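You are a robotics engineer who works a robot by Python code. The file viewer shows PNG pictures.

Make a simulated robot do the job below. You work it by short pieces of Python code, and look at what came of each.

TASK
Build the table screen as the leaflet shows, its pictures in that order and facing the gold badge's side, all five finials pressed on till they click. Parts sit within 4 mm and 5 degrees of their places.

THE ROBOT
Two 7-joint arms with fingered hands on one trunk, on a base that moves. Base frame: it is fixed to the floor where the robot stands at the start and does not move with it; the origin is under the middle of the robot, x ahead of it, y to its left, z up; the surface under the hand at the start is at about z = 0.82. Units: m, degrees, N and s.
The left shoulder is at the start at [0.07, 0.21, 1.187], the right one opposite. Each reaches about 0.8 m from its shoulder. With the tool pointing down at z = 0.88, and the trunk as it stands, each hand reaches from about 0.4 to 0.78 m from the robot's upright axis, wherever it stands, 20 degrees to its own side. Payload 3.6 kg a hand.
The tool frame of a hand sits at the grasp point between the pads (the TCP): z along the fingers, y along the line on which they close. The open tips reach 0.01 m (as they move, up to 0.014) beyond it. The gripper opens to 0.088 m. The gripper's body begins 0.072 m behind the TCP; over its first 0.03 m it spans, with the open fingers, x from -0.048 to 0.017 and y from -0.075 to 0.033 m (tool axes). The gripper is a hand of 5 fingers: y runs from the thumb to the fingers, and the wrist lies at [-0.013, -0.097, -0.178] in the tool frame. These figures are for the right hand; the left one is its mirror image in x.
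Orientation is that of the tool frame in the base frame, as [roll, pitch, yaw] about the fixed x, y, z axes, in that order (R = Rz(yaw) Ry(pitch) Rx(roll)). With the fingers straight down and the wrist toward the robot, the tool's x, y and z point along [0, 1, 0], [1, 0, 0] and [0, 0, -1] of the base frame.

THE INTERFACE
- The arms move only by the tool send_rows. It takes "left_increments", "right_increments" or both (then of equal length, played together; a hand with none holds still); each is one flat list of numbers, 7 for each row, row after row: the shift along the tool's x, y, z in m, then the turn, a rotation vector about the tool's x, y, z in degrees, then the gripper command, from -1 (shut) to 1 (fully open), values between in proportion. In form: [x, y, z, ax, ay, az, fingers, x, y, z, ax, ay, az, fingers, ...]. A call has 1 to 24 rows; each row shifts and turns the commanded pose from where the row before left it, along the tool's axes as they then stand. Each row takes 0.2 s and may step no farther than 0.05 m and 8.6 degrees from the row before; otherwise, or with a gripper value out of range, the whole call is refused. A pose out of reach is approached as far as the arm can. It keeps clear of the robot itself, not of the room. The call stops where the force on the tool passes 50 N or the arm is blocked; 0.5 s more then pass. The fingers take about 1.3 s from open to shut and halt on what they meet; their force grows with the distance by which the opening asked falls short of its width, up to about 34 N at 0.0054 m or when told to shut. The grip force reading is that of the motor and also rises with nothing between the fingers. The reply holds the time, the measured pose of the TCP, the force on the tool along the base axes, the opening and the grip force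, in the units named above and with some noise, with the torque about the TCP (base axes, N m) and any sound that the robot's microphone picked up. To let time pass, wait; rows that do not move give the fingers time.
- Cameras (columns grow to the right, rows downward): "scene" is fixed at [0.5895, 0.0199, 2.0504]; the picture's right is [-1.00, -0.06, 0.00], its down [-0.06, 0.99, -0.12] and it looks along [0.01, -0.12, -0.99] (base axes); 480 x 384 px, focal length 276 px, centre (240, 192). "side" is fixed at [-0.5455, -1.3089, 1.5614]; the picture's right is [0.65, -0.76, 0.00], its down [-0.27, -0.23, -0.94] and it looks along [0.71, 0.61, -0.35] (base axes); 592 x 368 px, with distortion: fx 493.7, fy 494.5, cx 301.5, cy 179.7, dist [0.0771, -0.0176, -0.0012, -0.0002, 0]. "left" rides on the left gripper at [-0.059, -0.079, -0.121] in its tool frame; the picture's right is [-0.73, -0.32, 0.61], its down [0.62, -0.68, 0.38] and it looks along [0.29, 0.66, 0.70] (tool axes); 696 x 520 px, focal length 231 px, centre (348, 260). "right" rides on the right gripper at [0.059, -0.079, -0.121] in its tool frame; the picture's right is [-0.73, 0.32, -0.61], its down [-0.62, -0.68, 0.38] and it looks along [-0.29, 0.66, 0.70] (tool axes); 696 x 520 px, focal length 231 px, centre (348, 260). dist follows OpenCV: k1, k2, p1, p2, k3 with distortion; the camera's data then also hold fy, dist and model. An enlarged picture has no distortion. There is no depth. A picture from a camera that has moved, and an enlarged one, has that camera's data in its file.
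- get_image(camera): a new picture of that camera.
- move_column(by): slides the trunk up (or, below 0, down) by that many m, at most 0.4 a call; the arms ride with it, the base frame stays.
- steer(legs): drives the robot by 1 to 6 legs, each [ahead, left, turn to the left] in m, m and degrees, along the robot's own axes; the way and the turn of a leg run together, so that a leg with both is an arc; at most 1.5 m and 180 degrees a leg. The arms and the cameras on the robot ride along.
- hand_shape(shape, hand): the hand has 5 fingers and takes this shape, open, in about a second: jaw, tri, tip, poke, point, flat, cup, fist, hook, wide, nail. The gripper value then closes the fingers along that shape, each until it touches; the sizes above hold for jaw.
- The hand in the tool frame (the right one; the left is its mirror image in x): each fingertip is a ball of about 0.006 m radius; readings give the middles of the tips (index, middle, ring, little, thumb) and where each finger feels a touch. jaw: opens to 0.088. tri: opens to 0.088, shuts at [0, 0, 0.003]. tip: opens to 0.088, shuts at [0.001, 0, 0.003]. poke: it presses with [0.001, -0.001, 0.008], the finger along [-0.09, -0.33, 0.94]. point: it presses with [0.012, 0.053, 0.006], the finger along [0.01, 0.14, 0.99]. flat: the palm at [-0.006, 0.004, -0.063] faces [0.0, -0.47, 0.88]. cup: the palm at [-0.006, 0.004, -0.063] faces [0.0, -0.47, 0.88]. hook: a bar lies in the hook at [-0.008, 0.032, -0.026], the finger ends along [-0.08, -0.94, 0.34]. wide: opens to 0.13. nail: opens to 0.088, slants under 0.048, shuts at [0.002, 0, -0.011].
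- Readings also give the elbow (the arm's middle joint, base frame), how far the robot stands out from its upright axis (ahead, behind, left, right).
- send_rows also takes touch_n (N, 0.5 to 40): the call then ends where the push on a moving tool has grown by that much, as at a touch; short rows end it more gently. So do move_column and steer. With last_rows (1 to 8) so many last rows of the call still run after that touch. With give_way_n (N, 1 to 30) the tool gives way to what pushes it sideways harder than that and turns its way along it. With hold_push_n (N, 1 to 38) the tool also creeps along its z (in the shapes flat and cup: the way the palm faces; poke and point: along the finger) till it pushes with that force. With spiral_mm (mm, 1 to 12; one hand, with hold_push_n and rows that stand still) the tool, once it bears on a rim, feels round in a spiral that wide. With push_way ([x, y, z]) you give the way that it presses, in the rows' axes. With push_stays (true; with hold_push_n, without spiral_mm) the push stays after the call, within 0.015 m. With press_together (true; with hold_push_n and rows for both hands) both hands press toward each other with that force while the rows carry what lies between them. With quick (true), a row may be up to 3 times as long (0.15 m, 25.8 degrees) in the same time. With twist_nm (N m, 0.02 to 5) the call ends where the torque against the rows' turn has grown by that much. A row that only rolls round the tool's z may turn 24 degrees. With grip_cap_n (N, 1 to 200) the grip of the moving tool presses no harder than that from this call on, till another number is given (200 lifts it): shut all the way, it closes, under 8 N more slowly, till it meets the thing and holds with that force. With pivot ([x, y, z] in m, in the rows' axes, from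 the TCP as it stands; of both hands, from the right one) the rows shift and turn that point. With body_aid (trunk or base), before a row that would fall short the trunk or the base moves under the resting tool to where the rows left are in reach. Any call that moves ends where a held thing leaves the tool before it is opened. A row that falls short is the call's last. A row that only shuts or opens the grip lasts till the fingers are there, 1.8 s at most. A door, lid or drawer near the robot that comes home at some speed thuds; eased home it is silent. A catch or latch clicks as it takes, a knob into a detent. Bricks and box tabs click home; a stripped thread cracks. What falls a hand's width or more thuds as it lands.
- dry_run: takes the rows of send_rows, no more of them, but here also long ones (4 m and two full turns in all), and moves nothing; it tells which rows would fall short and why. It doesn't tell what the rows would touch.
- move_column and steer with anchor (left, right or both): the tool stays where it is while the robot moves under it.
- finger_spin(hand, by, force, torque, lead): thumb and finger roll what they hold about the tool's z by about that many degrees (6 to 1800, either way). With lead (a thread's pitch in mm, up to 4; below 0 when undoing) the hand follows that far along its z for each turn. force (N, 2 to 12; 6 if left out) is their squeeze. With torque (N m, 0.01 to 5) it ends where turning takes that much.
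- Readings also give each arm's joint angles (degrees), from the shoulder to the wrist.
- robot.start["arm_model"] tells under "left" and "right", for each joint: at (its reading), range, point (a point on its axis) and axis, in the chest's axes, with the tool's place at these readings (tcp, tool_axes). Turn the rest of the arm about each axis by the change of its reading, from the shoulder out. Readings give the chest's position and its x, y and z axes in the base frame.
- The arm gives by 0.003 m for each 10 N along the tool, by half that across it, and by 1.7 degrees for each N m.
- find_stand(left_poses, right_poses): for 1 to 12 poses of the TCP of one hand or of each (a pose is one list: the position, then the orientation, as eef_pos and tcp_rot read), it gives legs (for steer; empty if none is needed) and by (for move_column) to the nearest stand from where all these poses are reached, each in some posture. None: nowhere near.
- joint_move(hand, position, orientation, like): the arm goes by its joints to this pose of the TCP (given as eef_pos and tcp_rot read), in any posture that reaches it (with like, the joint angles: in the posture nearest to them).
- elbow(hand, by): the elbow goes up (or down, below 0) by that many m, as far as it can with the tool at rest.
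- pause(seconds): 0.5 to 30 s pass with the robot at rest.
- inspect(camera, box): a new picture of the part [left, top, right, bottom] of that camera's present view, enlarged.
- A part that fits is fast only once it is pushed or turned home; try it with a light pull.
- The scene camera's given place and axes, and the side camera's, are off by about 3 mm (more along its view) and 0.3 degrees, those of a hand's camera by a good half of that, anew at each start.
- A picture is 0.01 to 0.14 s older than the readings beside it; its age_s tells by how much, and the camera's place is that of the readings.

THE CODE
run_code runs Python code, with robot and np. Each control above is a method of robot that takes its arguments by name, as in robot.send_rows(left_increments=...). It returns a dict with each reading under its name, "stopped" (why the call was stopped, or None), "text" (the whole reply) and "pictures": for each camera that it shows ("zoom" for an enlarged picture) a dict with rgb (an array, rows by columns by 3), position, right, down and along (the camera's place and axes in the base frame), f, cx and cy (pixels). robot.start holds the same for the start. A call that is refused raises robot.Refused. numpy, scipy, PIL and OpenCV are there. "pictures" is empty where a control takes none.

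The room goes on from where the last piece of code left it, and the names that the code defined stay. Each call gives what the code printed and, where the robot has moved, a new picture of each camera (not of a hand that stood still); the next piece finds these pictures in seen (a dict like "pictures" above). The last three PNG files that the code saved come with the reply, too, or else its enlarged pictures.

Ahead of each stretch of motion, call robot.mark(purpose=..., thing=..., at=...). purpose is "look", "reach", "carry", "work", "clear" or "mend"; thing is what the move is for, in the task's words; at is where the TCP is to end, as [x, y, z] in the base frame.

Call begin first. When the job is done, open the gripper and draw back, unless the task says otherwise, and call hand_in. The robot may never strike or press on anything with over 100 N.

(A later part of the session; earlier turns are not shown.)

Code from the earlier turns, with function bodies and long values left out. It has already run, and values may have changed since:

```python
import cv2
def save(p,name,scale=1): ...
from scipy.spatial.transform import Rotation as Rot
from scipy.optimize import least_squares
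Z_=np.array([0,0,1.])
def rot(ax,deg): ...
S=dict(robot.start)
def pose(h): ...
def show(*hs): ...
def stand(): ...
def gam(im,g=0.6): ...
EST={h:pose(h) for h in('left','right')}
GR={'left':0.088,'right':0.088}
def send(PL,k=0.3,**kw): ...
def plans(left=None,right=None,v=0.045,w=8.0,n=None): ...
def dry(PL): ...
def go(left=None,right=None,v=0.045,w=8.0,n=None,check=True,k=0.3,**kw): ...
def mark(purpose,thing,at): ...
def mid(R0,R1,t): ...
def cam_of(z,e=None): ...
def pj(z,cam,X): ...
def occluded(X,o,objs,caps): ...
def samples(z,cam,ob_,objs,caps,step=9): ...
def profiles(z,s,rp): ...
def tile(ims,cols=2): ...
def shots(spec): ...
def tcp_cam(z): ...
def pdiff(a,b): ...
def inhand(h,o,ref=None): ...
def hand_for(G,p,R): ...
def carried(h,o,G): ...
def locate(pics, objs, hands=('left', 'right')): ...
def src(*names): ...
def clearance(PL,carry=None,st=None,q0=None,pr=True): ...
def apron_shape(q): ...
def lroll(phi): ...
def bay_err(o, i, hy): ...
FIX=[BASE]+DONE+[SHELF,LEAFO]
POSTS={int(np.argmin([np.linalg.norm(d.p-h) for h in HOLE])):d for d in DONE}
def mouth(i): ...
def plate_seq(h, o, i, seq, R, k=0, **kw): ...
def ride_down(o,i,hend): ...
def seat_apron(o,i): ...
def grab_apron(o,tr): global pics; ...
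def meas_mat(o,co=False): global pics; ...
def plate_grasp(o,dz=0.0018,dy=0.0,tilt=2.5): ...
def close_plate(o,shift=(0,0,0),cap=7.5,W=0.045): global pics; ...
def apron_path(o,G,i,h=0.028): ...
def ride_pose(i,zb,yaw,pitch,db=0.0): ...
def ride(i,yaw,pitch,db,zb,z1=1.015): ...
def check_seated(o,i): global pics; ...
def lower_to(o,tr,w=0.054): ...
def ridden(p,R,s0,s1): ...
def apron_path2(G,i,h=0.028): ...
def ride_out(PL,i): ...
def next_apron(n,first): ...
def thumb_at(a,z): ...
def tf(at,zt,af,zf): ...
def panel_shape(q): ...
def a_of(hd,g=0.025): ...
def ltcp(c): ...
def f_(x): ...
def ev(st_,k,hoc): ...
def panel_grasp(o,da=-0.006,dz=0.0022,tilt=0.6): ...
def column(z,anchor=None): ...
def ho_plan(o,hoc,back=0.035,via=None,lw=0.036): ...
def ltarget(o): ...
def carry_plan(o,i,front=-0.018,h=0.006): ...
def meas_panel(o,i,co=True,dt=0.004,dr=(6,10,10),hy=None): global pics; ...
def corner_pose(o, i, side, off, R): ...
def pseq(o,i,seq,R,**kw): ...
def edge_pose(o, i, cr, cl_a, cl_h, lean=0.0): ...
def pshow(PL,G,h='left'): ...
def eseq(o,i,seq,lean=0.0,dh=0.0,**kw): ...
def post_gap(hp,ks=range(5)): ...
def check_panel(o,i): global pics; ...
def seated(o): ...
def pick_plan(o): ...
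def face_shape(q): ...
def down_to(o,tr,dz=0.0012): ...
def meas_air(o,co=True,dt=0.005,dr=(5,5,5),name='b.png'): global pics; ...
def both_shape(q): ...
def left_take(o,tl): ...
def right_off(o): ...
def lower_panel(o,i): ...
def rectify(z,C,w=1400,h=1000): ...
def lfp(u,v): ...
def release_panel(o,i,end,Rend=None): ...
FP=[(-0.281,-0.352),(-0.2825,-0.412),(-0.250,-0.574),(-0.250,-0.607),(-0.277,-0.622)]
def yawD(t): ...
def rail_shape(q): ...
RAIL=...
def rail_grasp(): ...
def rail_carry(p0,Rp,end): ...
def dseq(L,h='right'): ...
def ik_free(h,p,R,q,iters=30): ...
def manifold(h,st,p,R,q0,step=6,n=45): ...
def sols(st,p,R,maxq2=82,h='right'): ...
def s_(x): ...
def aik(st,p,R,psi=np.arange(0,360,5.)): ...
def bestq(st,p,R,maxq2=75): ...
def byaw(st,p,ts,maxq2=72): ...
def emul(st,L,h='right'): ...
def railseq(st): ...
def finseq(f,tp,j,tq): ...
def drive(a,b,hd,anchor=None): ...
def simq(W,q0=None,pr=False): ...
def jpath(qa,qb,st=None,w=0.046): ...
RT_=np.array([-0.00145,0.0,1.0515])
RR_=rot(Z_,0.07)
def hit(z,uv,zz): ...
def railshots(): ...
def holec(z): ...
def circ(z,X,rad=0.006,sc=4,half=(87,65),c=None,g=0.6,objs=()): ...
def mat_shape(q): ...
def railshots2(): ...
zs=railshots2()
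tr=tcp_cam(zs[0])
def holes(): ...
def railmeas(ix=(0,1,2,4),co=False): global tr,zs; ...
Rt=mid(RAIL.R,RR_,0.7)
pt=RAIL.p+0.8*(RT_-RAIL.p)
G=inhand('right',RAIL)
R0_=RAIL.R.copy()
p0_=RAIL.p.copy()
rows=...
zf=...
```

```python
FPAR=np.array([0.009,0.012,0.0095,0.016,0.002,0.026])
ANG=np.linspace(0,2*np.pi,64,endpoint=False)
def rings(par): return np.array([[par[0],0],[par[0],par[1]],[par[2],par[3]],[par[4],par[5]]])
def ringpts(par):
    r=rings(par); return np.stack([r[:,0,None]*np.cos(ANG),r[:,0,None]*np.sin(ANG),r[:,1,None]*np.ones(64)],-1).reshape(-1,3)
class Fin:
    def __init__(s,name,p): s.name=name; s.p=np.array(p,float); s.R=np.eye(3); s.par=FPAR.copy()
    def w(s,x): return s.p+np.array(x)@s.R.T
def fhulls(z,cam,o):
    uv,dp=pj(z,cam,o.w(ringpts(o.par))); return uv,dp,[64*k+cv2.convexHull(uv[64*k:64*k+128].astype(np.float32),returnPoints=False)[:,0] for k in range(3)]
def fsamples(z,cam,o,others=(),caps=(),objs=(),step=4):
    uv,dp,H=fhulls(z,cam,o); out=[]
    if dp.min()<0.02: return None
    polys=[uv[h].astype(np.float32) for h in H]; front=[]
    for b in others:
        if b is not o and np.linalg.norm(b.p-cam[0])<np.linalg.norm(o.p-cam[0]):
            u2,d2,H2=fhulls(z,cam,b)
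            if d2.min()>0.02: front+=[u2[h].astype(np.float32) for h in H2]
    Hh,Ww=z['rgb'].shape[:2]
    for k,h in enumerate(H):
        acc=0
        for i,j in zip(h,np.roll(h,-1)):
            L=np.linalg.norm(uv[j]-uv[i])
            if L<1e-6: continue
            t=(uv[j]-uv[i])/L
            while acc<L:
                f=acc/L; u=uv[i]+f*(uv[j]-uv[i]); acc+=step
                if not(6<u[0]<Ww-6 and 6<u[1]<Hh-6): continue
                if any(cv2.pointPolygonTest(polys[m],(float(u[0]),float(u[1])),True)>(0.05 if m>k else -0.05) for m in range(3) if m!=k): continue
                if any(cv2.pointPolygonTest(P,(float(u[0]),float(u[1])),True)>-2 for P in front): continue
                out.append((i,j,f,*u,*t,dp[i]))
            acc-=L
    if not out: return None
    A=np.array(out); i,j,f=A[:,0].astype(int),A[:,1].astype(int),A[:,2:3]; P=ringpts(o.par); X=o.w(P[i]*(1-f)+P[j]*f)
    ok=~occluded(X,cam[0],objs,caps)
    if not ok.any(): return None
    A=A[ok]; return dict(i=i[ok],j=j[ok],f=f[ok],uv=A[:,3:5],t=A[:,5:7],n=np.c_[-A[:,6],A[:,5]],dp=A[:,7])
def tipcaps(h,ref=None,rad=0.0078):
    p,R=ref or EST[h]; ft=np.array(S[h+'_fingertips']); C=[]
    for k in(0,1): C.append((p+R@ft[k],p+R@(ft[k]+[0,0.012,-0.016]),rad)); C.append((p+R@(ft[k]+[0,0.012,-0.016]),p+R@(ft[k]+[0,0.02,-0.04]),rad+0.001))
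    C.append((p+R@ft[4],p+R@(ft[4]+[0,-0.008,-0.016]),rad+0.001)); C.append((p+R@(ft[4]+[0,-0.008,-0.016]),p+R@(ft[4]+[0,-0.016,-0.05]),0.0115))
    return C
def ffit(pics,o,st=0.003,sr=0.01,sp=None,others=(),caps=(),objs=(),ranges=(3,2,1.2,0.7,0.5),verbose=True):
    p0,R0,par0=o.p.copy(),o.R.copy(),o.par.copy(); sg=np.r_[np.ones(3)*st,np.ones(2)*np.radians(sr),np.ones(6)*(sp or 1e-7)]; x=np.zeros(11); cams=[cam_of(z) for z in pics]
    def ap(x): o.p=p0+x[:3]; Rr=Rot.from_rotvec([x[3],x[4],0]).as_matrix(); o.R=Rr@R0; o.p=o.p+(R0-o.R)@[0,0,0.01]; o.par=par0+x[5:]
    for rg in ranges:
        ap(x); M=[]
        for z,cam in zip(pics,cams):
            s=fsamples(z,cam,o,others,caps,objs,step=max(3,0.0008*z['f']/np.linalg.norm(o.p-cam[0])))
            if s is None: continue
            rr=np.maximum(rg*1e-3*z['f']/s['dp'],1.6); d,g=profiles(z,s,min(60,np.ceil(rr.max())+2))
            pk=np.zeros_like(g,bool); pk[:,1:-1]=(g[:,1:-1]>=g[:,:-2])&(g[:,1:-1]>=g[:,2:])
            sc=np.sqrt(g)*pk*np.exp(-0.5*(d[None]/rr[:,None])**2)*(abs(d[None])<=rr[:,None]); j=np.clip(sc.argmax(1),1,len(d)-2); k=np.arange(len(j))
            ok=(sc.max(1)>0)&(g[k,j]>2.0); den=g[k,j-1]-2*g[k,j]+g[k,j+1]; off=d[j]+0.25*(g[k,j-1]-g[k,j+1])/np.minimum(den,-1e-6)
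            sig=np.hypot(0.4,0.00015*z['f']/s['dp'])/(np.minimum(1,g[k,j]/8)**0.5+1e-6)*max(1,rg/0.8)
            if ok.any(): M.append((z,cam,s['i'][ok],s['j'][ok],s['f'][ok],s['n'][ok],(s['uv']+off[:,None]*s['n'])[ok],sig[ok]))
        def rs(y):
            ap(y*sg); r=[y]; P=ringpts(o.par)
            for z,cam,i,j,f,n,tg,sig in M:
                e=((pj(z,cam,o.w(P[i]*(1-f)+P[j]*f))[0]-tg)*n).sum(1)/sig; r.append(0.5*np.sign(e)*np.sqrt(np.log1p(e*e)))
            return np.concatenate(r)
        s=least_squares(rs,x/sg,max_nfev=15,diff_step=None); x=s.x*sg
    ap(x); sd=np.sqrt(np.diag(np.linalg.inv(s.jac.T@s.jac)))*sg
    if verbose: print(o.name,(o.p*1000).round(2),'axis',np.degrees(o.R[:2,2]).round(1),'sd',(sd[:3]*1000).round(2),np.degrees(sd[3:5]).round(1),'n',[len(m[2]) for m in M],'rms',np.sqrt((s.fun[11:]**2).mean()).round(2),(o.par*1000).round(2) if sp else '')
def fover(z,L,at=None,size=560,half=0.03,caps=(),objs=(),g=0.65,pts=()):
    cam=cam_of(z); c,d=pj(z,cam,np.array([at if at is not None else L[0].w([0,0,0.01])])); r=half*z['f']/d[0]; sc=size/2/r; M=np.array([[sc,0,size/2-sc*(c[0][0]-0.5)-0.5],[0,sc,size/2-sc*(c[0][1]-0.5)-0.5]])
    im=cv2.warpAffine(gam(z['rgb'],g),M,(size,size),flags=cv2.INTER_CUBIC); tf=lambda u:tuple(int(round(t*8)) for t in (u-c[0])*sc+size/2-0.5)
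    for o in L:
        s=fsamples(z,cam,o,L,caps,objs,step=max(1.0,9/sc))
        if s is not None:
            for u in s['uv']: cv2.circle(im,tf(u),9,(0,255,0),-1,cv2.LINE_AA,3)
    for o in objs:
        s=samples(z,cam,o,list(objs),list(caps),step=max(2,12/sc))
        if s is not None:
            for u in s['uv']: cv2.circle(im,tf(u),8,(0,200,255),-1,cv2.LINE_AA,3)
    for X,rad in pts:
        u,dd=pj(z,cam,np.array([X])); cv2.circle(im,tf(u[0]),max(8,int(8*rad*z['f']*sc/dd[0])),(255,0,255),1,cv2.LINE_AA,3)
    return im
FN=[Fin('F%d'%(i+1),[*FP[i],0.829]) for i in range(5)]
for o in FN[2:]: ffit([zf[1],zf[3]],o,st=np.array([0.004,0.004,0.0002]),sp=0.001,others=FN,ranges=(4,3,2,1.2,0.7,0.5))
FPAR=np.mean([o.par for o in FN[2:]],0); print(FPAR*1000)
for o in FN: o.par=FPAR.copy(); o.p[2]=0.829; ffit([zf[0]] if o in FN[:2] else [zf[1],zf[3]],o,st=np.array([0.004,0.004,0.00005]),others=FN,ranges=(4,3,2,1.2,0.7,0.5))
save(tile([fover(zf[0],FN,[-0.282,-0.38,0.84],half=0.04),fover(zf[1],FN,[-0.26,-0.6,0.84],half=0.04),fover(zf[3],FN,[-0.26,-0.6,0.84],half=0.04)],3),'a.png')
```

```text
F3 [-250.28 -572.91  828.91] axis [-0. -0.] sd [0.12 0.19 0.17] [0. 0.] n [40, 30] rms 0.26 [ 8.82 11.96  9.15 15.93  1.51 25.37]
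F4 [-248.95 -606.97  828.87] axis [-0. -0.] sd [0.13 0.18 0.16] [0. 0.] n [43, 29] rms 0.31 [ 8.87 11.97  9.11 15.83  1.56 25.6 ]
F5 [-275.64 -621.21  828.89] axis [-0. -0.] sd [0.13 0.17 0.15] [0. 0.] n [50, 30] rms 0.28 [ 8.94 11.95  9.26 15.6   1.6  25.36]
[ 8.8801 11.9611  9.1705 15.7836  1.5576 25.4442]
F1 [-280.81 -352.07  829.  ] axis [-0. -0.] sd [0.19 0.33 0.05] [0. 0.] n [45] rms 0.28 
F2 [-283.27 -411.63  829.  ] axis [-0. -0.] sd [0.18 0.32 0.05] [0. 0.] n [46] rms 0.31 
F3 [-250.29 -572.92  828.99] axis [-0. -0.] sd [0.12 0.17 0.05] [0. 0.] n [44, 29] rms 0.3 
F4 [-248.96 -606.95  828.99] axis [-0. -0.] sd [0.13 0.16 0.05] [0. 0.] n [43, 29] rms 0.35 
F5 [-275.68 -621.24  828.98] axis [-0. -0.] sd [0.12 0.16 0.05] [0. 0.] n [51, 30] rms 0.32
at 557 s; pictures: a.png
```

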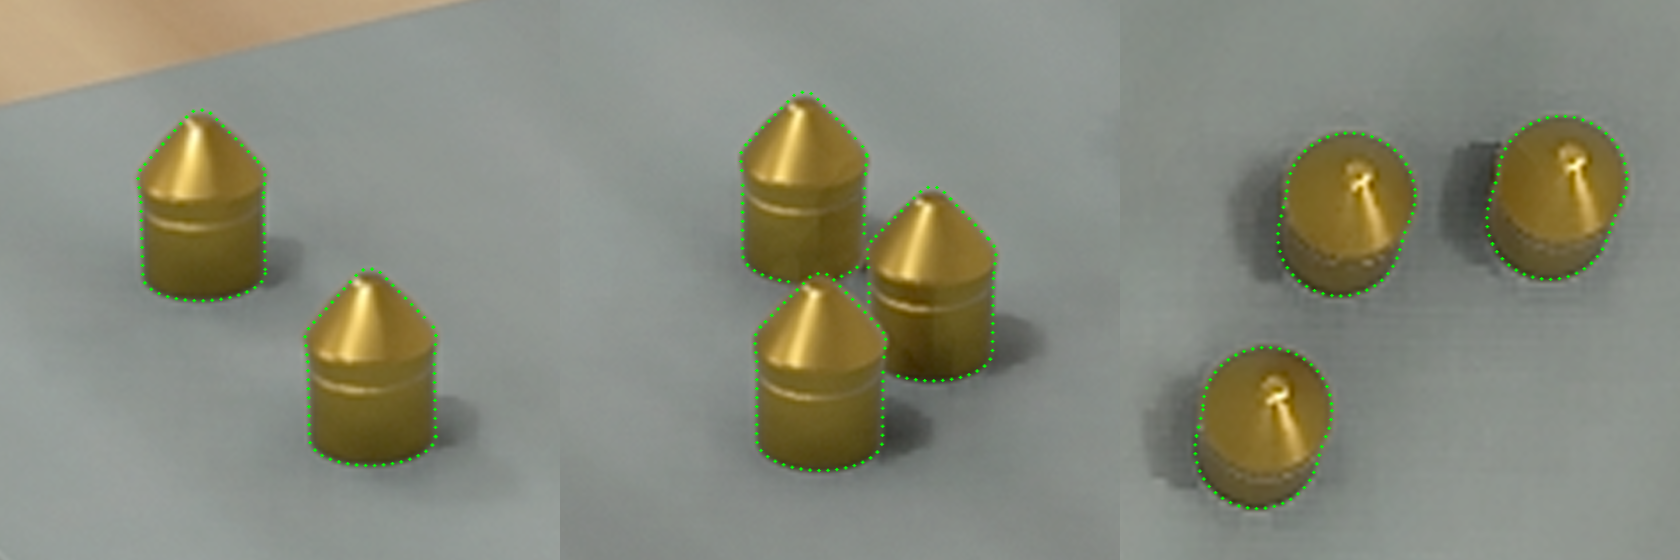

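```python
ZG=0.0115   # TCP above the finial's foot
def pin(i): return POSTS[i].w([0,0,0.2])*[1,1,0]+[0,0,1.0569]
def out_path(pf,Rf,Rnow,w):
    p=EST['right'][0]; W=[(p+[0,0,0.032],None,None)]
    if p[1]>-0.12: W+=[([-0.035,p[1]-0.04,1.118],None,w),([-0.065,min(-0.13,p[1]-0.1),1.105],mid(Rnow,Rf,0.3),w)]
    else: W+=[([-0.05,p[1]-0.03,1.10],mid(Rnow,Rf,0.2),w)]
    return W+[([-0.16,-0.275,0.975],mid(Rnow,Rf,0.7),w),(pf+[0.006,0.008,0.075],Rf,w),(pf+[0,0,0.04],Rf,w)]
def in_path(pf,Rf,pq,Rq,dz=0.022):
    W=[(pf+[0,0,0.04],Rf),([-0.16,-0.275,0.975],mid(Rf,Rq,0.3))]
    if pq[1]>-0.12: W+=[([-0.065,min(-0.13,pq[1]-0.1),1.105],mid(Rf,Rq,0.8)),(pq+[-0.02,-0.03,0.047],Rq)]
    else: W+=[(pq+[-0.05,-0.03,0.035],mid(Rf,Rq,0.9))]
    return W+[(pq+[0,0,dz+0.012],Rq),(pq+[0,0,dz],Rq)]
Rnow=EST['right'][1]; pf=FN[0].p+[0,0,ZG]; pq=pin(4)+[0,0,ZG]
for tp,tq in ((0,20),(15,30),(25,25),(10,40)):
    W=out_path(pf,yawD(tp),Rnow,0.032); print(tp,tq); PL,Q=simq(W); print('  ',dry(PL)[:150])
    W+=[(pf,yawD(tp))]+in_path(pf,yawD(tp),pq,yawD(tq))+[(pq,yawD(tq))]; PL,Q=simq(W); print('  ',dseq([(w[0],w[1] if w[1] is not None else Rnow) for w in W])[:150]); clearance(PL)
```

```text
0 20
n 15 err 0.0 minmargin 14 J 6 maxq2 96 maxstep 13 [ 36  95 -85 112  10 -20  83] [-0.56 -0.43  1.28]
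   every row is in reach
n 33 err 0.0 minmargin 14 J 6 maxq2 96 maxstep 15 [ 88   2 -93  55  65 -58  44] [-0.27 -0.09  1.27]
   every row is in reach
n 33 {'Ljm': (31, 32), 'Rjm': (15, 1), 'Rpost': (-3, 0), 'Rtable': (18, 14), 'Rshelf': (37, 29)} {'right': [88, 2, -93, 55, 65, -58, 44]}
15 30
n 15 err 0.0 minmargin 14 J 6 maxq2 96 maxstep 9 [ 37  95 -86 107  40  -7  41] [-0.56 -0.43  1.28]
   every row is in reach
n 33 err 0.0 minmargin 14 J 6 maxq2 97 maxstep 23 [ 86   4 -89  55  69 -55  30] [-0.27 -0.1   1.26]
   every row is in reach
n 33 {'Ljm': (31, 32), 'Rjm': (15, 1), 'Rpost': (-3, 0), 'Rtable': (18, 14), 'Rshelf': (35, 29)} {'right': [86, 4, -89, 55, 69, -55, 30]}
25 25
n 15 err 0.0001 minmargin 14 J 6 maxq2 96 maxstep 20 [ 39  94 -87 104 116  -8 -42] [-0.56 -0.43  1.27]
   every row is in reach
n 33 err 0.0002 minmargin 14 J 6 maxq2 96 maxstep 24 [ 87   3 -91  55  67 -56  37] [-0.27 -0.1   1.26]
   every row is in reach
n 33 {'Ljm': (31, 32), 'Rjm': (15, 1), 'Rpost': (-3, 0), 'Rtable': (18, 14), 'Rshelf': (36, 29)} {'right': [87, 3, -91, 55, 67, -56, 37]}
10 40
n 15 err 0.0 minmargin 14 J 6 maxq2 96 maxstep 12 [ 38  95 -87 109  22 -11  63] [-0.56 -0.44  1.28]
   every row is in reach
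n 33 err 0.0 minmargin 14 J 6 maxq2 97 maxstep 21 [ 84   4 -86  52  75 -53  14] [-0.27 -0.1   1.25]
   every row is in reach
n 33 {'Ljm': (31, 32), 'Rjm': (15, 1), 'Rpost': (-3, 0), 'Rtable': (18, 14), 'Rshelf': (35, 29)} {'right': [84, 4, -86, 52, 75, -53, 14]}
at 557 s; pictures: scene, side
```

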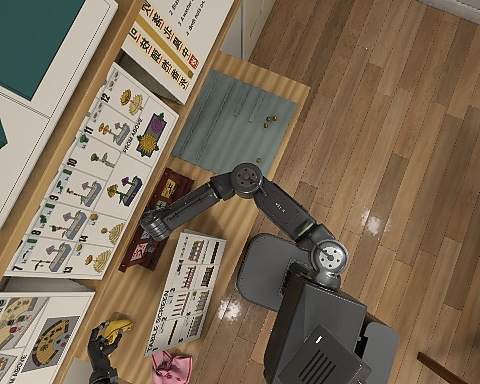

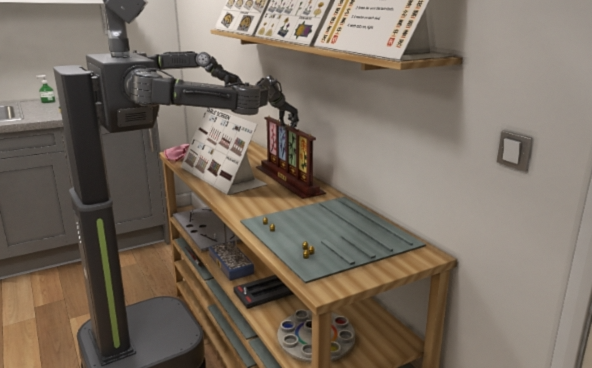

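```python
def cycles(spec,verbose=True):
    keep=EST['right']; q=S['right_joint angles']; st=stand()
    try:
        for k,tp,j,tq in spec:
            pf=FN[k].p+[0,0,ZG]; pq=pin(j)+[0,0,ZG]
            W=out_path(pf,yawD(tp),EST['right'][1],0.032)+[(pf,yawD(tp))]; print('F',k+1,tp,end=' '); PL,Q=simq(W,q); q=Q[-1]; EST['right']=(pf,yawD(tp))
            W=in_path(pf,yawD(tp),pq,yawD(tq))+[(pq,yawD(tq))]; print('   pin',j,tq,end=' '); PL,Q=simq(W,q); q=Q[-1]; EST['right']=(pq,yawD(tq))
    finally: EST['right']=keep
cycles([(0,0,4,20),(1,0,3,20),(2,-20,2,10),(3,-45,1,0),(4,-40,0,0)]); print()
cycles([(0,-10,4,10),(1,-10,3,10),(2,-30,2,0),(3,-50,1,0),(4,-50,0,0)])
```

```text
F 1 0 n 15 err 0.0 minmargin 14 J 6 maxq2 96 maxstep 16 [ 31  89 -85 106  -3 -19  95] [-0.54 -0.43  1.25]
   pin 4 20 n 19 err 0.0 minmargin 16 J 6 maxq2 93 maxstep 16 [ 88   2 -93  55  65 -58  44] [-0.27 -0.09  1.27]
F 2 0 n 20 err 0.0 minmargin 19 J 6 maxq2 98 maxstep 26 [ 42  91 -97  96 -12  -8 105] [-0.55 -0.43  1.26]
   pin 3 20 n 18 err 0.0 minmargin 15 J 6 maxq2 96 maxstep 22 [ 88  18 -93  71  65 -57  44] [-0.28 -0.18  1.27]
F 3 -20 n 21 err 0.0001 minmargin 19 J 6 maxq2 93 maxstep 23 [ 10  79 -52  59 124 -13 -26] [-0.53 -0.42  1.2 ]
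   pin 2 10 n 18 err 0.0 minmargin 11 J 6 maxq2 92 maxstep 31 [ 89  30 -95  80  62 -59  52] [-0.29 -0.24  1.27]
F 4 -45 n 20 err 0.0 minmargin 12 J 6 maxq2 91 maxstep 9 [ 29  78 -73  56  68 -17  52] [-0.51 -0.42  1.2 ]
   pin 1 0 n 18 err 0.0 minmargin 7 J 6 maxq2 89 maxstep 11 [ 89  40 -95  84  60 -61  56] [-0.32 -0.29  1.27]
F 5 -40 n 19 err 0.0 minmargin 12 J 6 maxq2 94 maxstep 14 [ 22  80 -70  55  95 -11  24] [-0.53 -0.42  1.21]
   pin 0 0 n 17 err 0.0 minmargin 10 J 6 maxq2 92 maxstep 20 [ 84  50 -87  83  63 -59  43] [-0.35 -0.33  1.26]

F 1 -10 n 15 err 0.0 minmargin 14 J 6 maxq2 95 maxstep 11 [ 29  88 -83 109   0 -28 100] [-0.54 -0.43  1.25]
   pin 4 10 n 19 err 0.0 minmargin 13 J 6 maxq2 92 maxstep 12 [ 90   0 -97  55  63 -61  57] [-0.28 -0.08  1.27]
F 2 -10 n 20 err 0.0 minmargin 16 J 6 maxq2 98 maxstep 16 [ 33  90 -88 100  -3 -17 104] [-0.55 -0.43  1.26]
   pin 3 10 n 18 err 0.0 minmargin 13 J 6 maxq2 95 maxstep 14 [ 91  16 -98  71  62 -60  58] [-0.27 -0.17  1.28]
F 3 -30 n 21 err 0.0 minmargin 15 J 6 maxq2 93 maxstep 11 [ 26  81 -73  63  83  -9  29] [-0.52 -0.42  1.22]
   pin 2 0 n 18 err 0.0 minmargin 7 J 6 maxq2 91 maxstep 16 [  93   28 -100   80   60  -62   65] [-0.29 -0.23  1.29]
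F 4 -50 n 20 err 0.0 minmargin 8 J 6 maxq2 90 maxstep 8 [ 30  78 -73  57  60 -20  64] [-0.51 -0.42  1.2 ]
   pin 1 0 n 18 err 0.0 minmargin 5 J 6 maxq2 88 maxstep 11 [ 90  40 -95  84  60 -61  56] [-0.32 -0.29  1.27]
F 5 -50 n 19 err 0.0 minmargin 9 J 6 maxq2 93 maxstep 9 [ 26  80 -74  58  63 -16  63] [-0.52 -0.42  1.21]
   pin 0 0 n 17 err 0.0 minmargin 6 J 6 maxq2 91 maxstep 10 [ 85  50 -88  83  63 -58  43] [-0.35 -0.33  1.26]
at 557 s; pictures: none, as the robot has not moved
```

```python
pf=FN[0].p+[0,0,ZG]; Rf=yawD(-10); p,R=EST['right']
mark('clear','top rail',p+[0,0,0.032]); send({'right':[(p,R,0.034)]},k=0)
mark('reach','finial',pf)
W=out_path(pf,Rf,R,0.032); PL=plans(right=W); t=dry(PL); print(t); res,_=clearance(PL); assert t.startswith('every') and res['Rleaf'][0]>0.02
send(PL); show('right')
pq=pin(4)+[0,0,ZG]; Wn=[(pf,Rf)]+in_path(pf,Rf,pq,yawD(15))+[(pq,yawD(15))]; PL,Q=simq(Wn); print(dry(PL))
```

```text
>> left_mean force [-0.2, 0.04, -0.14]
  >> right_mean force [0.02, 0.22, 0.46]
  >> right joints allow a turn about the tool's z of [70.0, -90.0]
every row is in reach
n 15 {'Ljm': (31, 14), 'Rjm': (15, 1), 'Rpost': (11, 0), 'Rtable': (40, 14), 'Rshelf': (46, 2)} {'right': [34, 94, -84, 115, 8, -29, 93]}
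  >> right joints allow a turn about the tool's z of [110.0, -20.0]
right p [-0.2818 -0.3516  0.8801] y [ 0.984 -0.177 -0.002] z [-0.001  0.002 -1.   ] w 0.0324 gf 0.1 F [0.2 0.3 0.5] q [  61   95 -110  117   10  -30   90] el [-0.57 -0.43  1.27]
n 20 err 0.0 minmargin 15 J 6 maxq2 92 maxstep 11 [ 89   1 -95  55  64 -59  51] [-0.27 -0.09  1.27]
every row is in reach
at 562 s; pictures: scene, right, side
```

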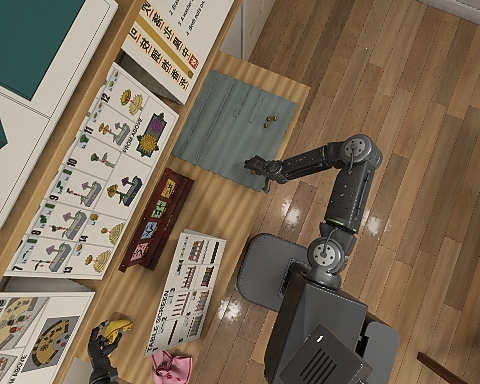

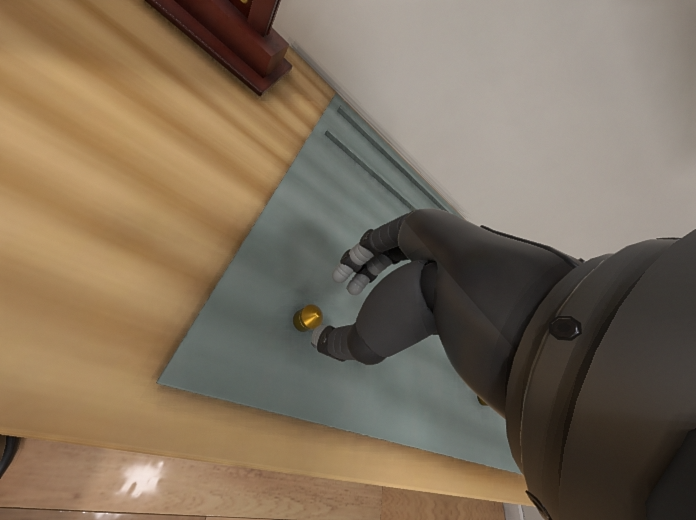

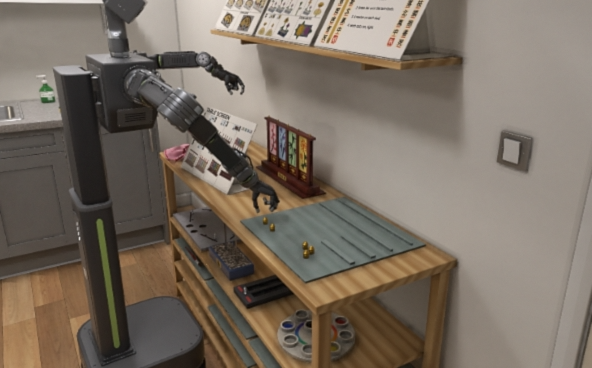

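```python
def precheck(o,name='a.png'):
    global zs
    zs=shots([('right',o.p+[0,0,0.02],4),('side',o.p+[0,0,0.03],6),('scene',o.p,6)]); b=Fin('cam',o.p); ffit(zs[:1],b,st=np.array([0.003,0.003,0.00005]),caps=tipcaps('right',tcp_cam(zs[0])),others=[f for f in FN if f is not o])
    ffit(zs[1:2],o,st=np.array([0.001,0.001,0.00005]),caps=tipcaps('right'),others=FN)
    print('axis in hand (EST)',((o.p-EST['right'][0])@EST['right'][1]*1000).round(1),pdiff(pose('right'),EST['right']),'cam',((b.p-tcp_cam(zs[0])[0])@EST['right'][1]*1000).round(1))
    X=EST['right'][0]+np.array(S['right_fingertips'])[[0,1,4]]@EST['right'][1].T
    save(tile([fover(z,FN,o.p+[0,0,0.025],half=0.045,pts=[(x,0.006) for x in X]) for z in zs],3),name)
precheck(FN[0])
```

```text
cam [-280.49 -351.65  829.01] axis [ 0. -0.] sd [0.08 0.07 0.05] [0. 0.] n [80] rms 0.3 
F1 [-280.88 -352.23  829.  ] axis [-0. -0.] sd [0.19 0.32 0.05] [0. 0.] n [45] rms 0.29 
axis in hand (EST) [-0.3  0.3 51.4] (array([-0.66,  0.31, -0.28]), array([ 0.08,  0.06, -0.14])) cam [-0.1  0.1 51.4]
at 562 s; pictures: a.png
```

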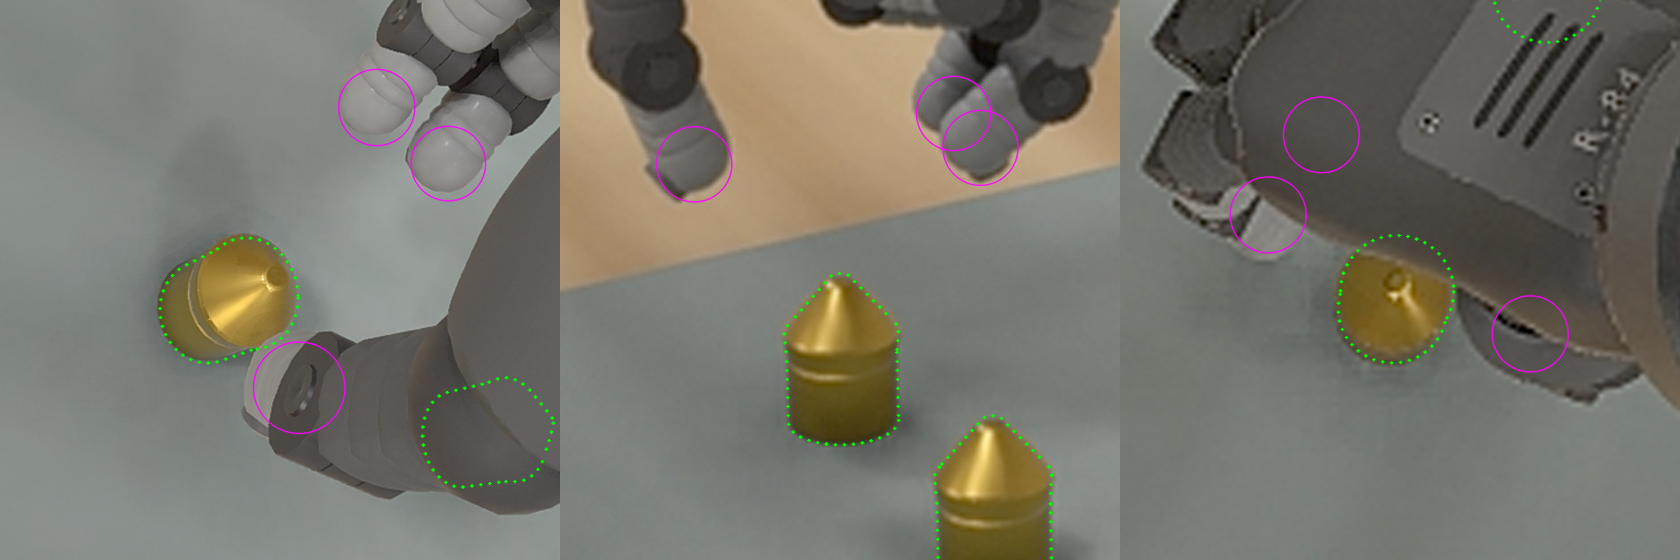

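```python
def gripR(t): R=yawD(t); return rot(R[:,0],-2.0)@R
def pick(o,t,cap=7.5,w=0.03):
    Rf=gripR(t); pf=o.p+[0,0,ZG]+(EST['right'][0]-pose('right')[0])*0.3; mark('reach','finial',pf)
    PL=plans(right=[(pf+[0,0,0.02],Rf,w),(pf,Rf,w)],v=0.014); t_=dry(PL); assert t_.startswith('every'),t_
    PL['right']+=[(pf,Rf,w),(pf,Rf,0.0)]; r=send(PL,grip_cap_n=cap); show('right'); print(S['right_fingertips'])
def fmeas(o,cams,name='a.png',st=0.002,sr=4,objs=(),half=0.035,loc=False,others=()):
    global zs,tr
    zs=shots([(c,o.w([0,0,0.008]),m) for c,m in cams])
    if loc:
        zl=zs+[dict(z,sid=[y for y in zs if y['cam']==z['cam']][0]['sid']) for z in shots([(c,[0,o.p[1]*0.7,0.99],1.8) for c in('right','left') if c in [k[0] for k in cams]])]; locate(zl,FIX)
    tr=tcp_cam(zs[0]); caps=tipcaps('right',tr)
    ffit(zs,o,st=st,sr=sr,caps=caps,objs=objs,others=others); print('  cam inhand',(inhand('right',o,tr)[0]*1000).round(1),np.degrees((tr[1].T@o.R[:,2])[:2]).round(1),pdiff(tr,EST['right']))
    save(tile([fover(z,[o],half=half,caps=caps,objs=objs) for z in zs],3),name)
o=FN[0]; pick(o,-10)
fmeas(o,[('right',5),('side',6)])
```

```text
>> left_mean force [-0.11, -0.03, -0.03]
  >> right_mean force [0.02, -0.08, -0.05]
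  >> right_touch [[0.0047, 0.0085, 0.0019], [-0.005, 0.0082, 0.0026], None, None, [-0.0001, -0.0078, 0.0019]]
  >> right joints allow a turn about the tool's z of [110.0, -30.0]
right p [-0.2804 -0.3524  0.8406] y [ 0.984 -0.175  0.031] z [ 0.031 -0.004 -1.   ] w 0.0099 gf 6.0 F [-0.2 -0.5 -0.8] q [  58   89 -114  111   -7  -30  108] el [-0.54 -0.44  1.25]
[[0.0066, 0.012, 0.0021], [-0.0075, 0.0112, 0.0029], [-0.0218, -0.0059, -0.0536], [-0.0301, -0.0073, -0.0569], [0.0013, -0.012, 0.0028]]
F1 [-279.4  -351.16  830.02] axis [0.  2.2] sd [0.14 0.11 0.18] [0.7 0.8] n [48, 23] rms 0.35 
  cam inhand [ 1.4 -0.7 10.2] [2.3 1.4] (array([ 1.34, -0.31, -0.31]), array([ 0.1 ,  0.14, -0.35]))
at 566 s; pictures: scene, right, side, a.png
```

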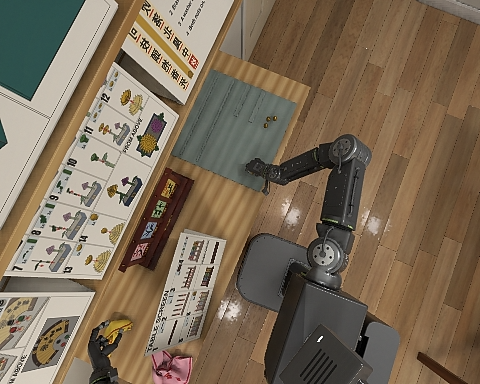

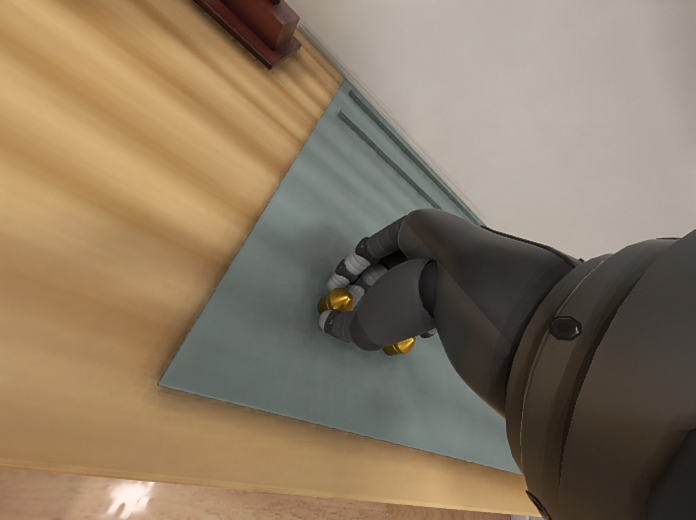

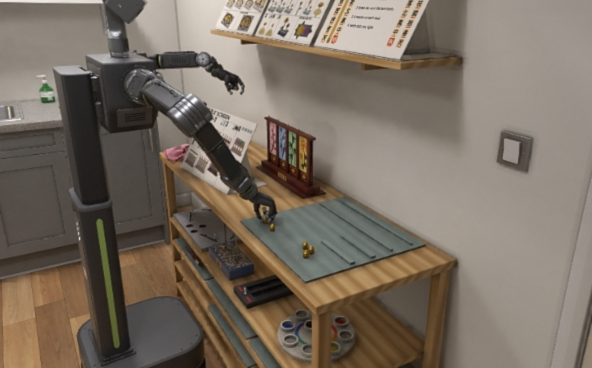

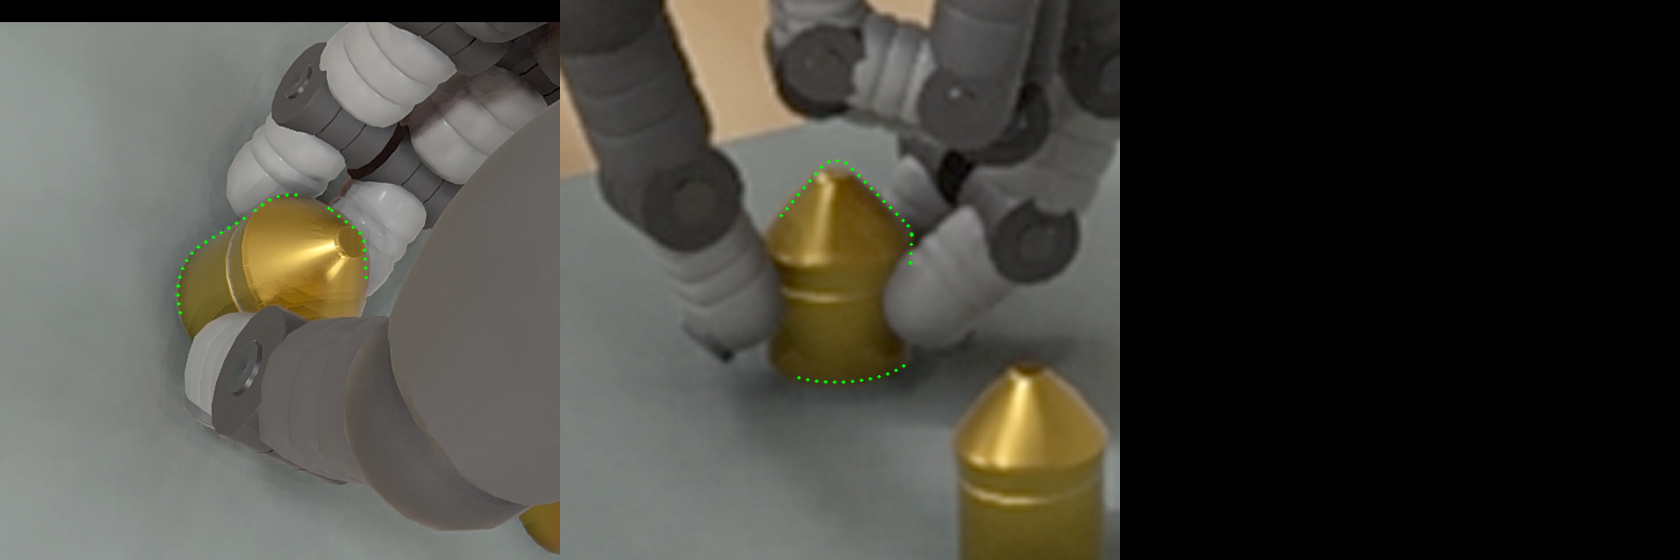

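```python
G=inhand('right',o); mark('carry','finial',pin(4)+[0,0,ZG])
p=EST['right'][0]; go(right=[(p+[0.004,0.003,0.04],None,0.0)],v=0.02); carried('right',o,G); show('right'); print(S['right_fingertips'])
fmeas(o,[('right',5),('side',6)])
```

```text
>> right_touch [[0.0048, 0.0085, 0.0023], [-0.0053, 0.008, 0.0025], None, None, [0.0002, -0.0079, 0.0016]]
  >> right joints allow a turn about the tool's z of [110.0, -20.0]
right p [-0.2755 -0.348   0.8812] y [ 0.984 -0.175  0.031] z [ 0.031 -0.004 -1.   ] w 0.0099 gf 5.3 F [ 0.3 -0.1 -0.5] q [  60   94 -109  117    5  -31   94] el [-0.56 -0.44  1.27]
[[0.0066, 0.012, 0.0021], [-0.0075, 0.0112, 0.0029], [-0.021, -0.0036, -0.0545], [-0.0311, -0.005, -0.0592], [0.0013, -0.012, 0.0028]]
F1 [-275.37 -347.68  869.17] axis [0.3 2.2] sd [0.16 0.12 0.2 ] [0.6 0.8] n [47, 23] rms 0.38 
  cam inhand [ 1.4 -0.7 10.4] [2.3 1.7] (array([ 0.98, -0.14, -1.16]), array([ 0.06,  0.1 , -0.24]))
at 567 s; pictures: scene, right, side, a.png
```

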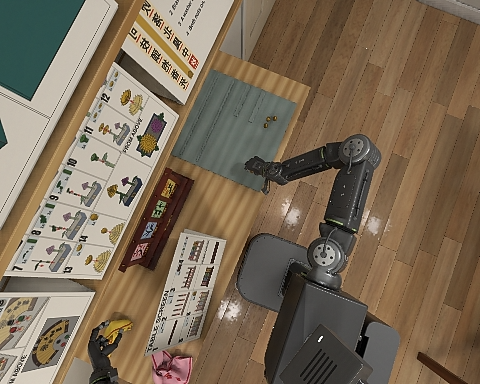

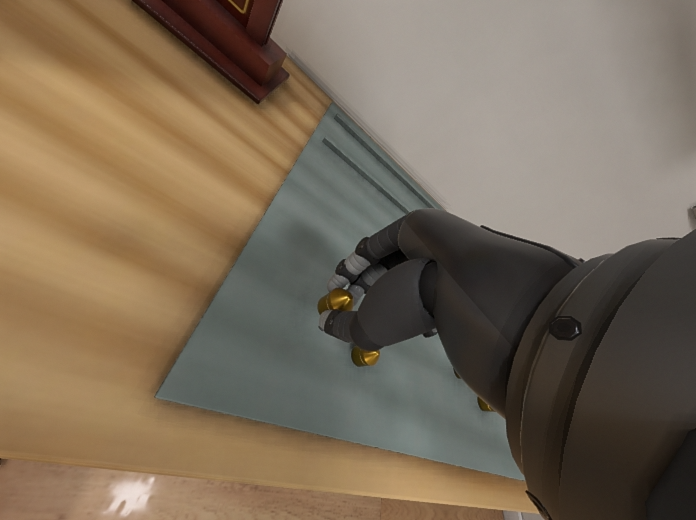

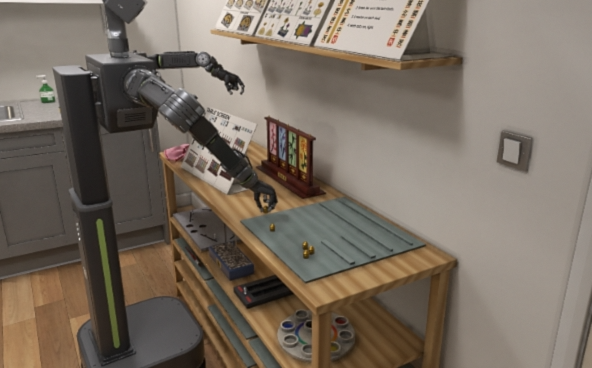

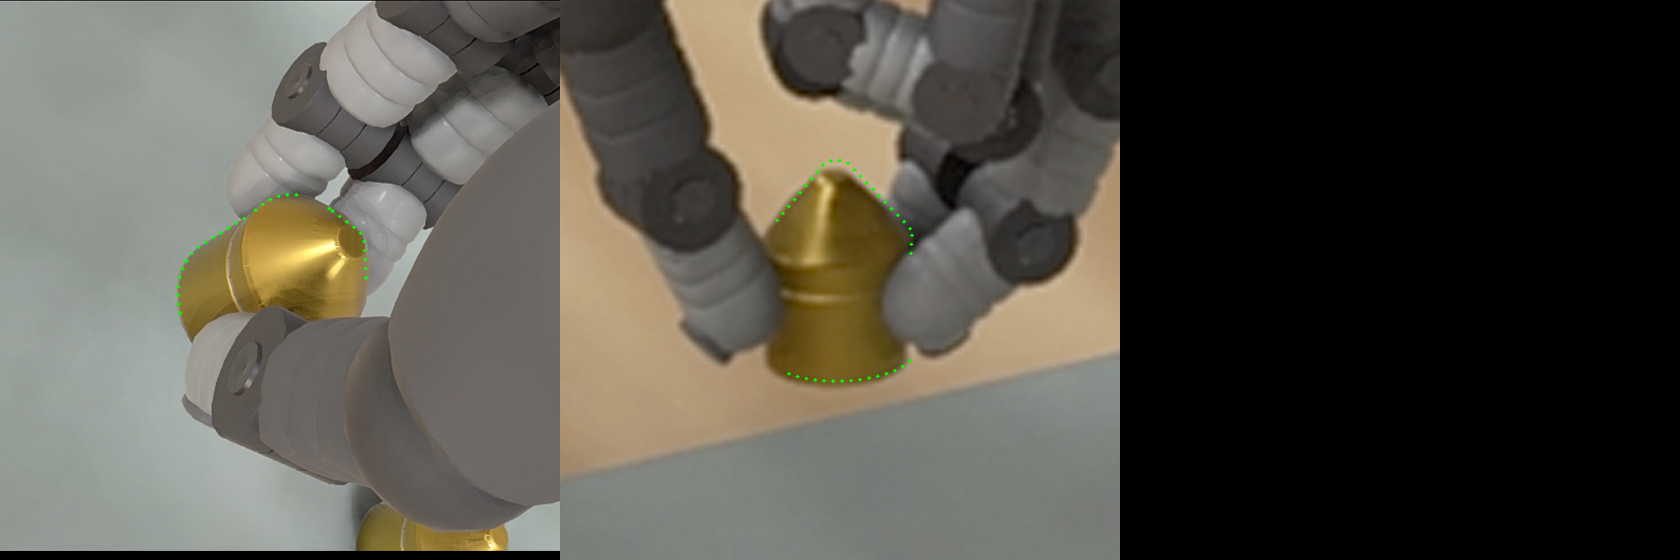

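```python
def carry_fin(o,j,tq,dz=0.02,v=0.04):
    G=inhand('right',o); Rf=EST['right'][1]; Rq=gripR(tq); pq=pin(j)-Rq@G[0]
    W=in_path(EST['right'][0],Rf,pq,Rq,dz)[1:]; PL=plans(right=W,v=v); t=dry({'right':PL['right']+[(pq-[0,0,0.006],Rq,0.0)]}); print(t); res,_=clearance(PL)
    assert t.startswith('every') and res['Rleaf'][0]>0.02 and res['Rpost'][0]>0.004 and res['Rshelf'][0]>0.015
    mark('carry','finial',pq); r=send(PL); carried('right',o,G); show('right')
def pincheck(o,j,**kw):
    fmeas(o,[('right',5),('left',6),('side',6)],objs=FIX,loc=True,**kw); print('  foot - pin mm',((o.p-pin(j))*1000).round(1),' above tip',round((o.p[2]-1.068)*1000,1))
carry_fin(o,4,15); pincheck(o,4)
```

```text
every row is in reach
n 19 {'Ljm': (31, 18), 'Rjm': (17, 9), 'Rpost': (9, 18), 'Rshelf': (42, 16)} {'right': [91, 3, -95, 59, 63, -60, 53]}
  >> right_touch [[0.0061, 0.0084, 0.002], [-0.0048, 0.0083, 0.0019], None, None, [0.0009, -0.0068, 0.0015]]
  >> right joints allow a turn about the tool's z of [50.0, -60.0]
right p [-0.0016  0.1754  1.0891] y [0.967 0.254 0.037] z [ 0.037  0.003 -0.999] w 0.011 gf 5.5 F [0.1 0.  0.5] q [ 90   3 -92  61  60 -62  54] el [-0.27 -0.1   1.27]
F1 [   0.29  178.28 1077.4 ] axis [-0.5  1.3] sd [0.15 0.08 0.14] [0.5 0.8] n [57, 60, 15] rms 0.41 
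  cam inhand [ 1.8 -0.1  9.4] [1. 2.] (array([ 2.36,  1.7 , -1.88]), array([-0.21, -0.22, -0.18]))
  foot - pin mm [ 2.   2.1 20.5]  above tip 9.4
at 572 s; pictures: scene, right, side, a.png
```

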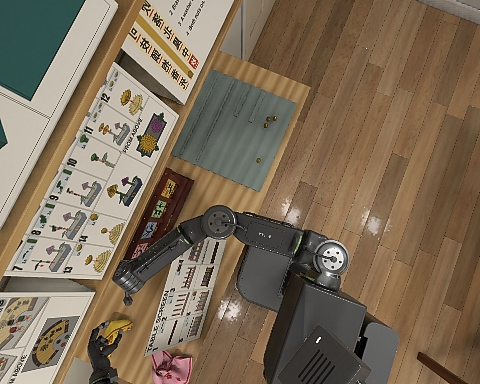

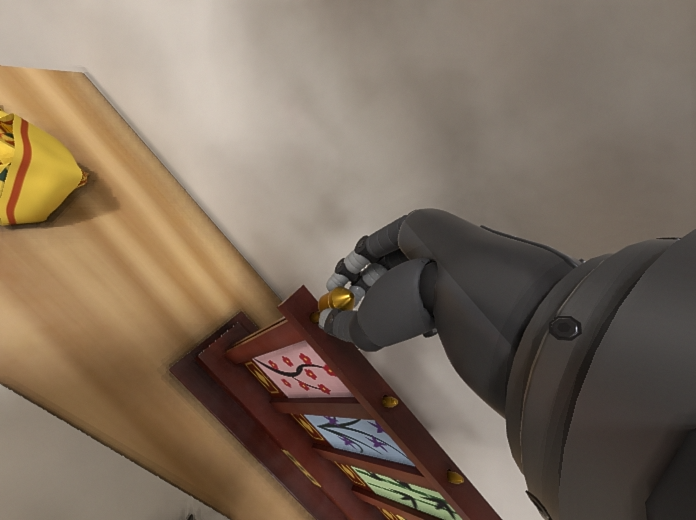

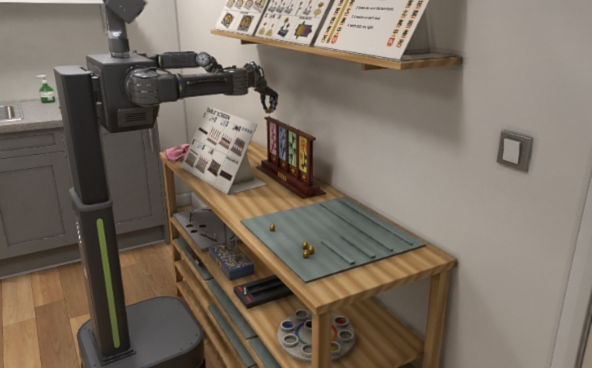

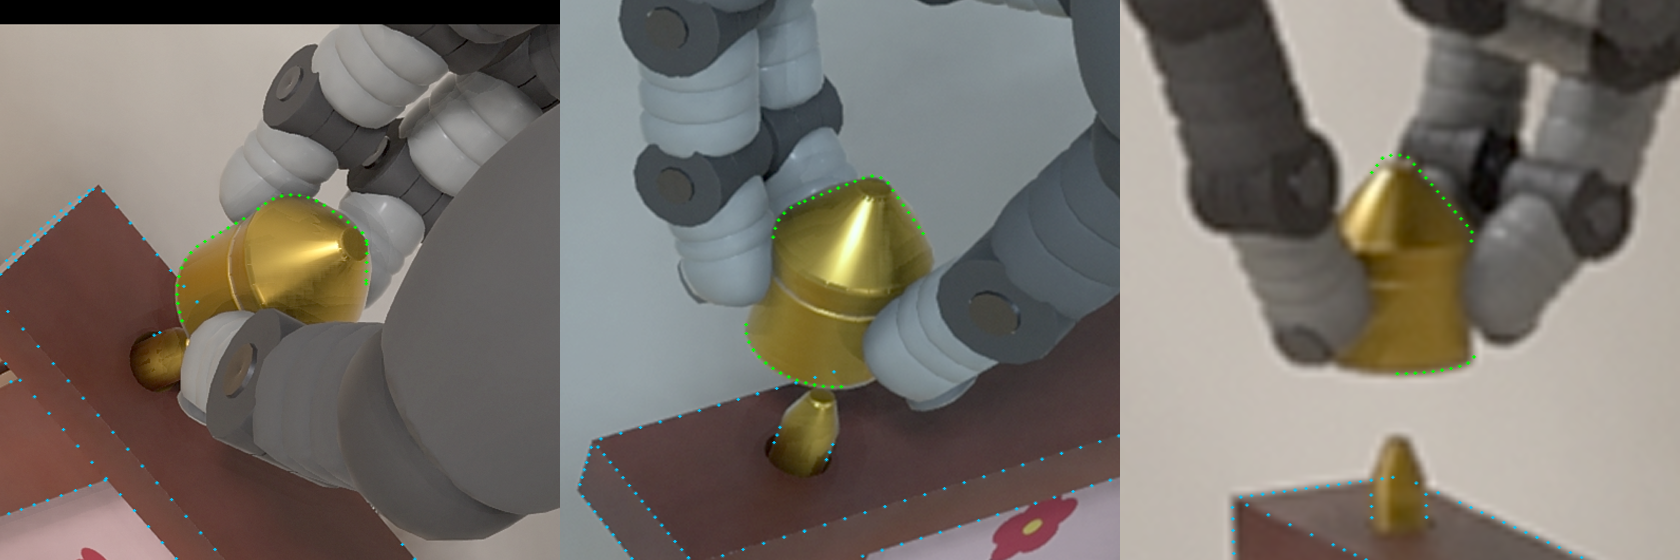

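```python
def fmove(o,j,zs_,gain=0.8,rg=0.7,**kw):
    G=inhand('right',o); pt=o.p+gain*(pin(j)-o.p); ax=np.cross(o.R[:,2],Z_); Rt=Rot.from_rotvec(rg*ax).as_matrix()@o.R
    rows=[hand_for(G,np.r_[pt[:2],z],Rt)+(GR['right'],) for z in zs_]; r=send({'right':rows},k=0,**kw); carried('right',o,G); show('right'); return r
fmove(o,4,(1.074,1.0705),gain=0.7); pincheck(o,4)
```

```text
>> right_touch [[0.0054, 0.0088, 0.0013], [-0.0056, 0.008, 0.0021], None, None, [0.0011, -0.0072, 0.0017]]
  >> right joints allow a turn about the tool's z of [50.0, -60.0]
right p [-0.0019  0.1736  1.0812] y [0.966 0.257 0.033] z [ 0.03   0.017 -0.999] w 0.0109 gf 5.2 F [ 0.6 -0.1 -0.9] q [ 89   4 -92  62  59 -62  55] el [-0.27 -0.11  1.27]
F1 [  -1.53  176.82 1070.45] axis [ 1.  -0.1] sd [0.16 0.09 0.17] [0.5 0.7] n [55, 57, 12] rms 0.4 
  cam inhand [ 1.9 -0.2  9.8] [0.2 2.9] (array([ 2.11,  1.65, -1.54]), array([-0.33, -0.13, -0.21]))
  foot - pin mm [ 0.2  0.7 13.6]  above tip 2.5
at 573 s; pictures: scene, right, side, a.png
```

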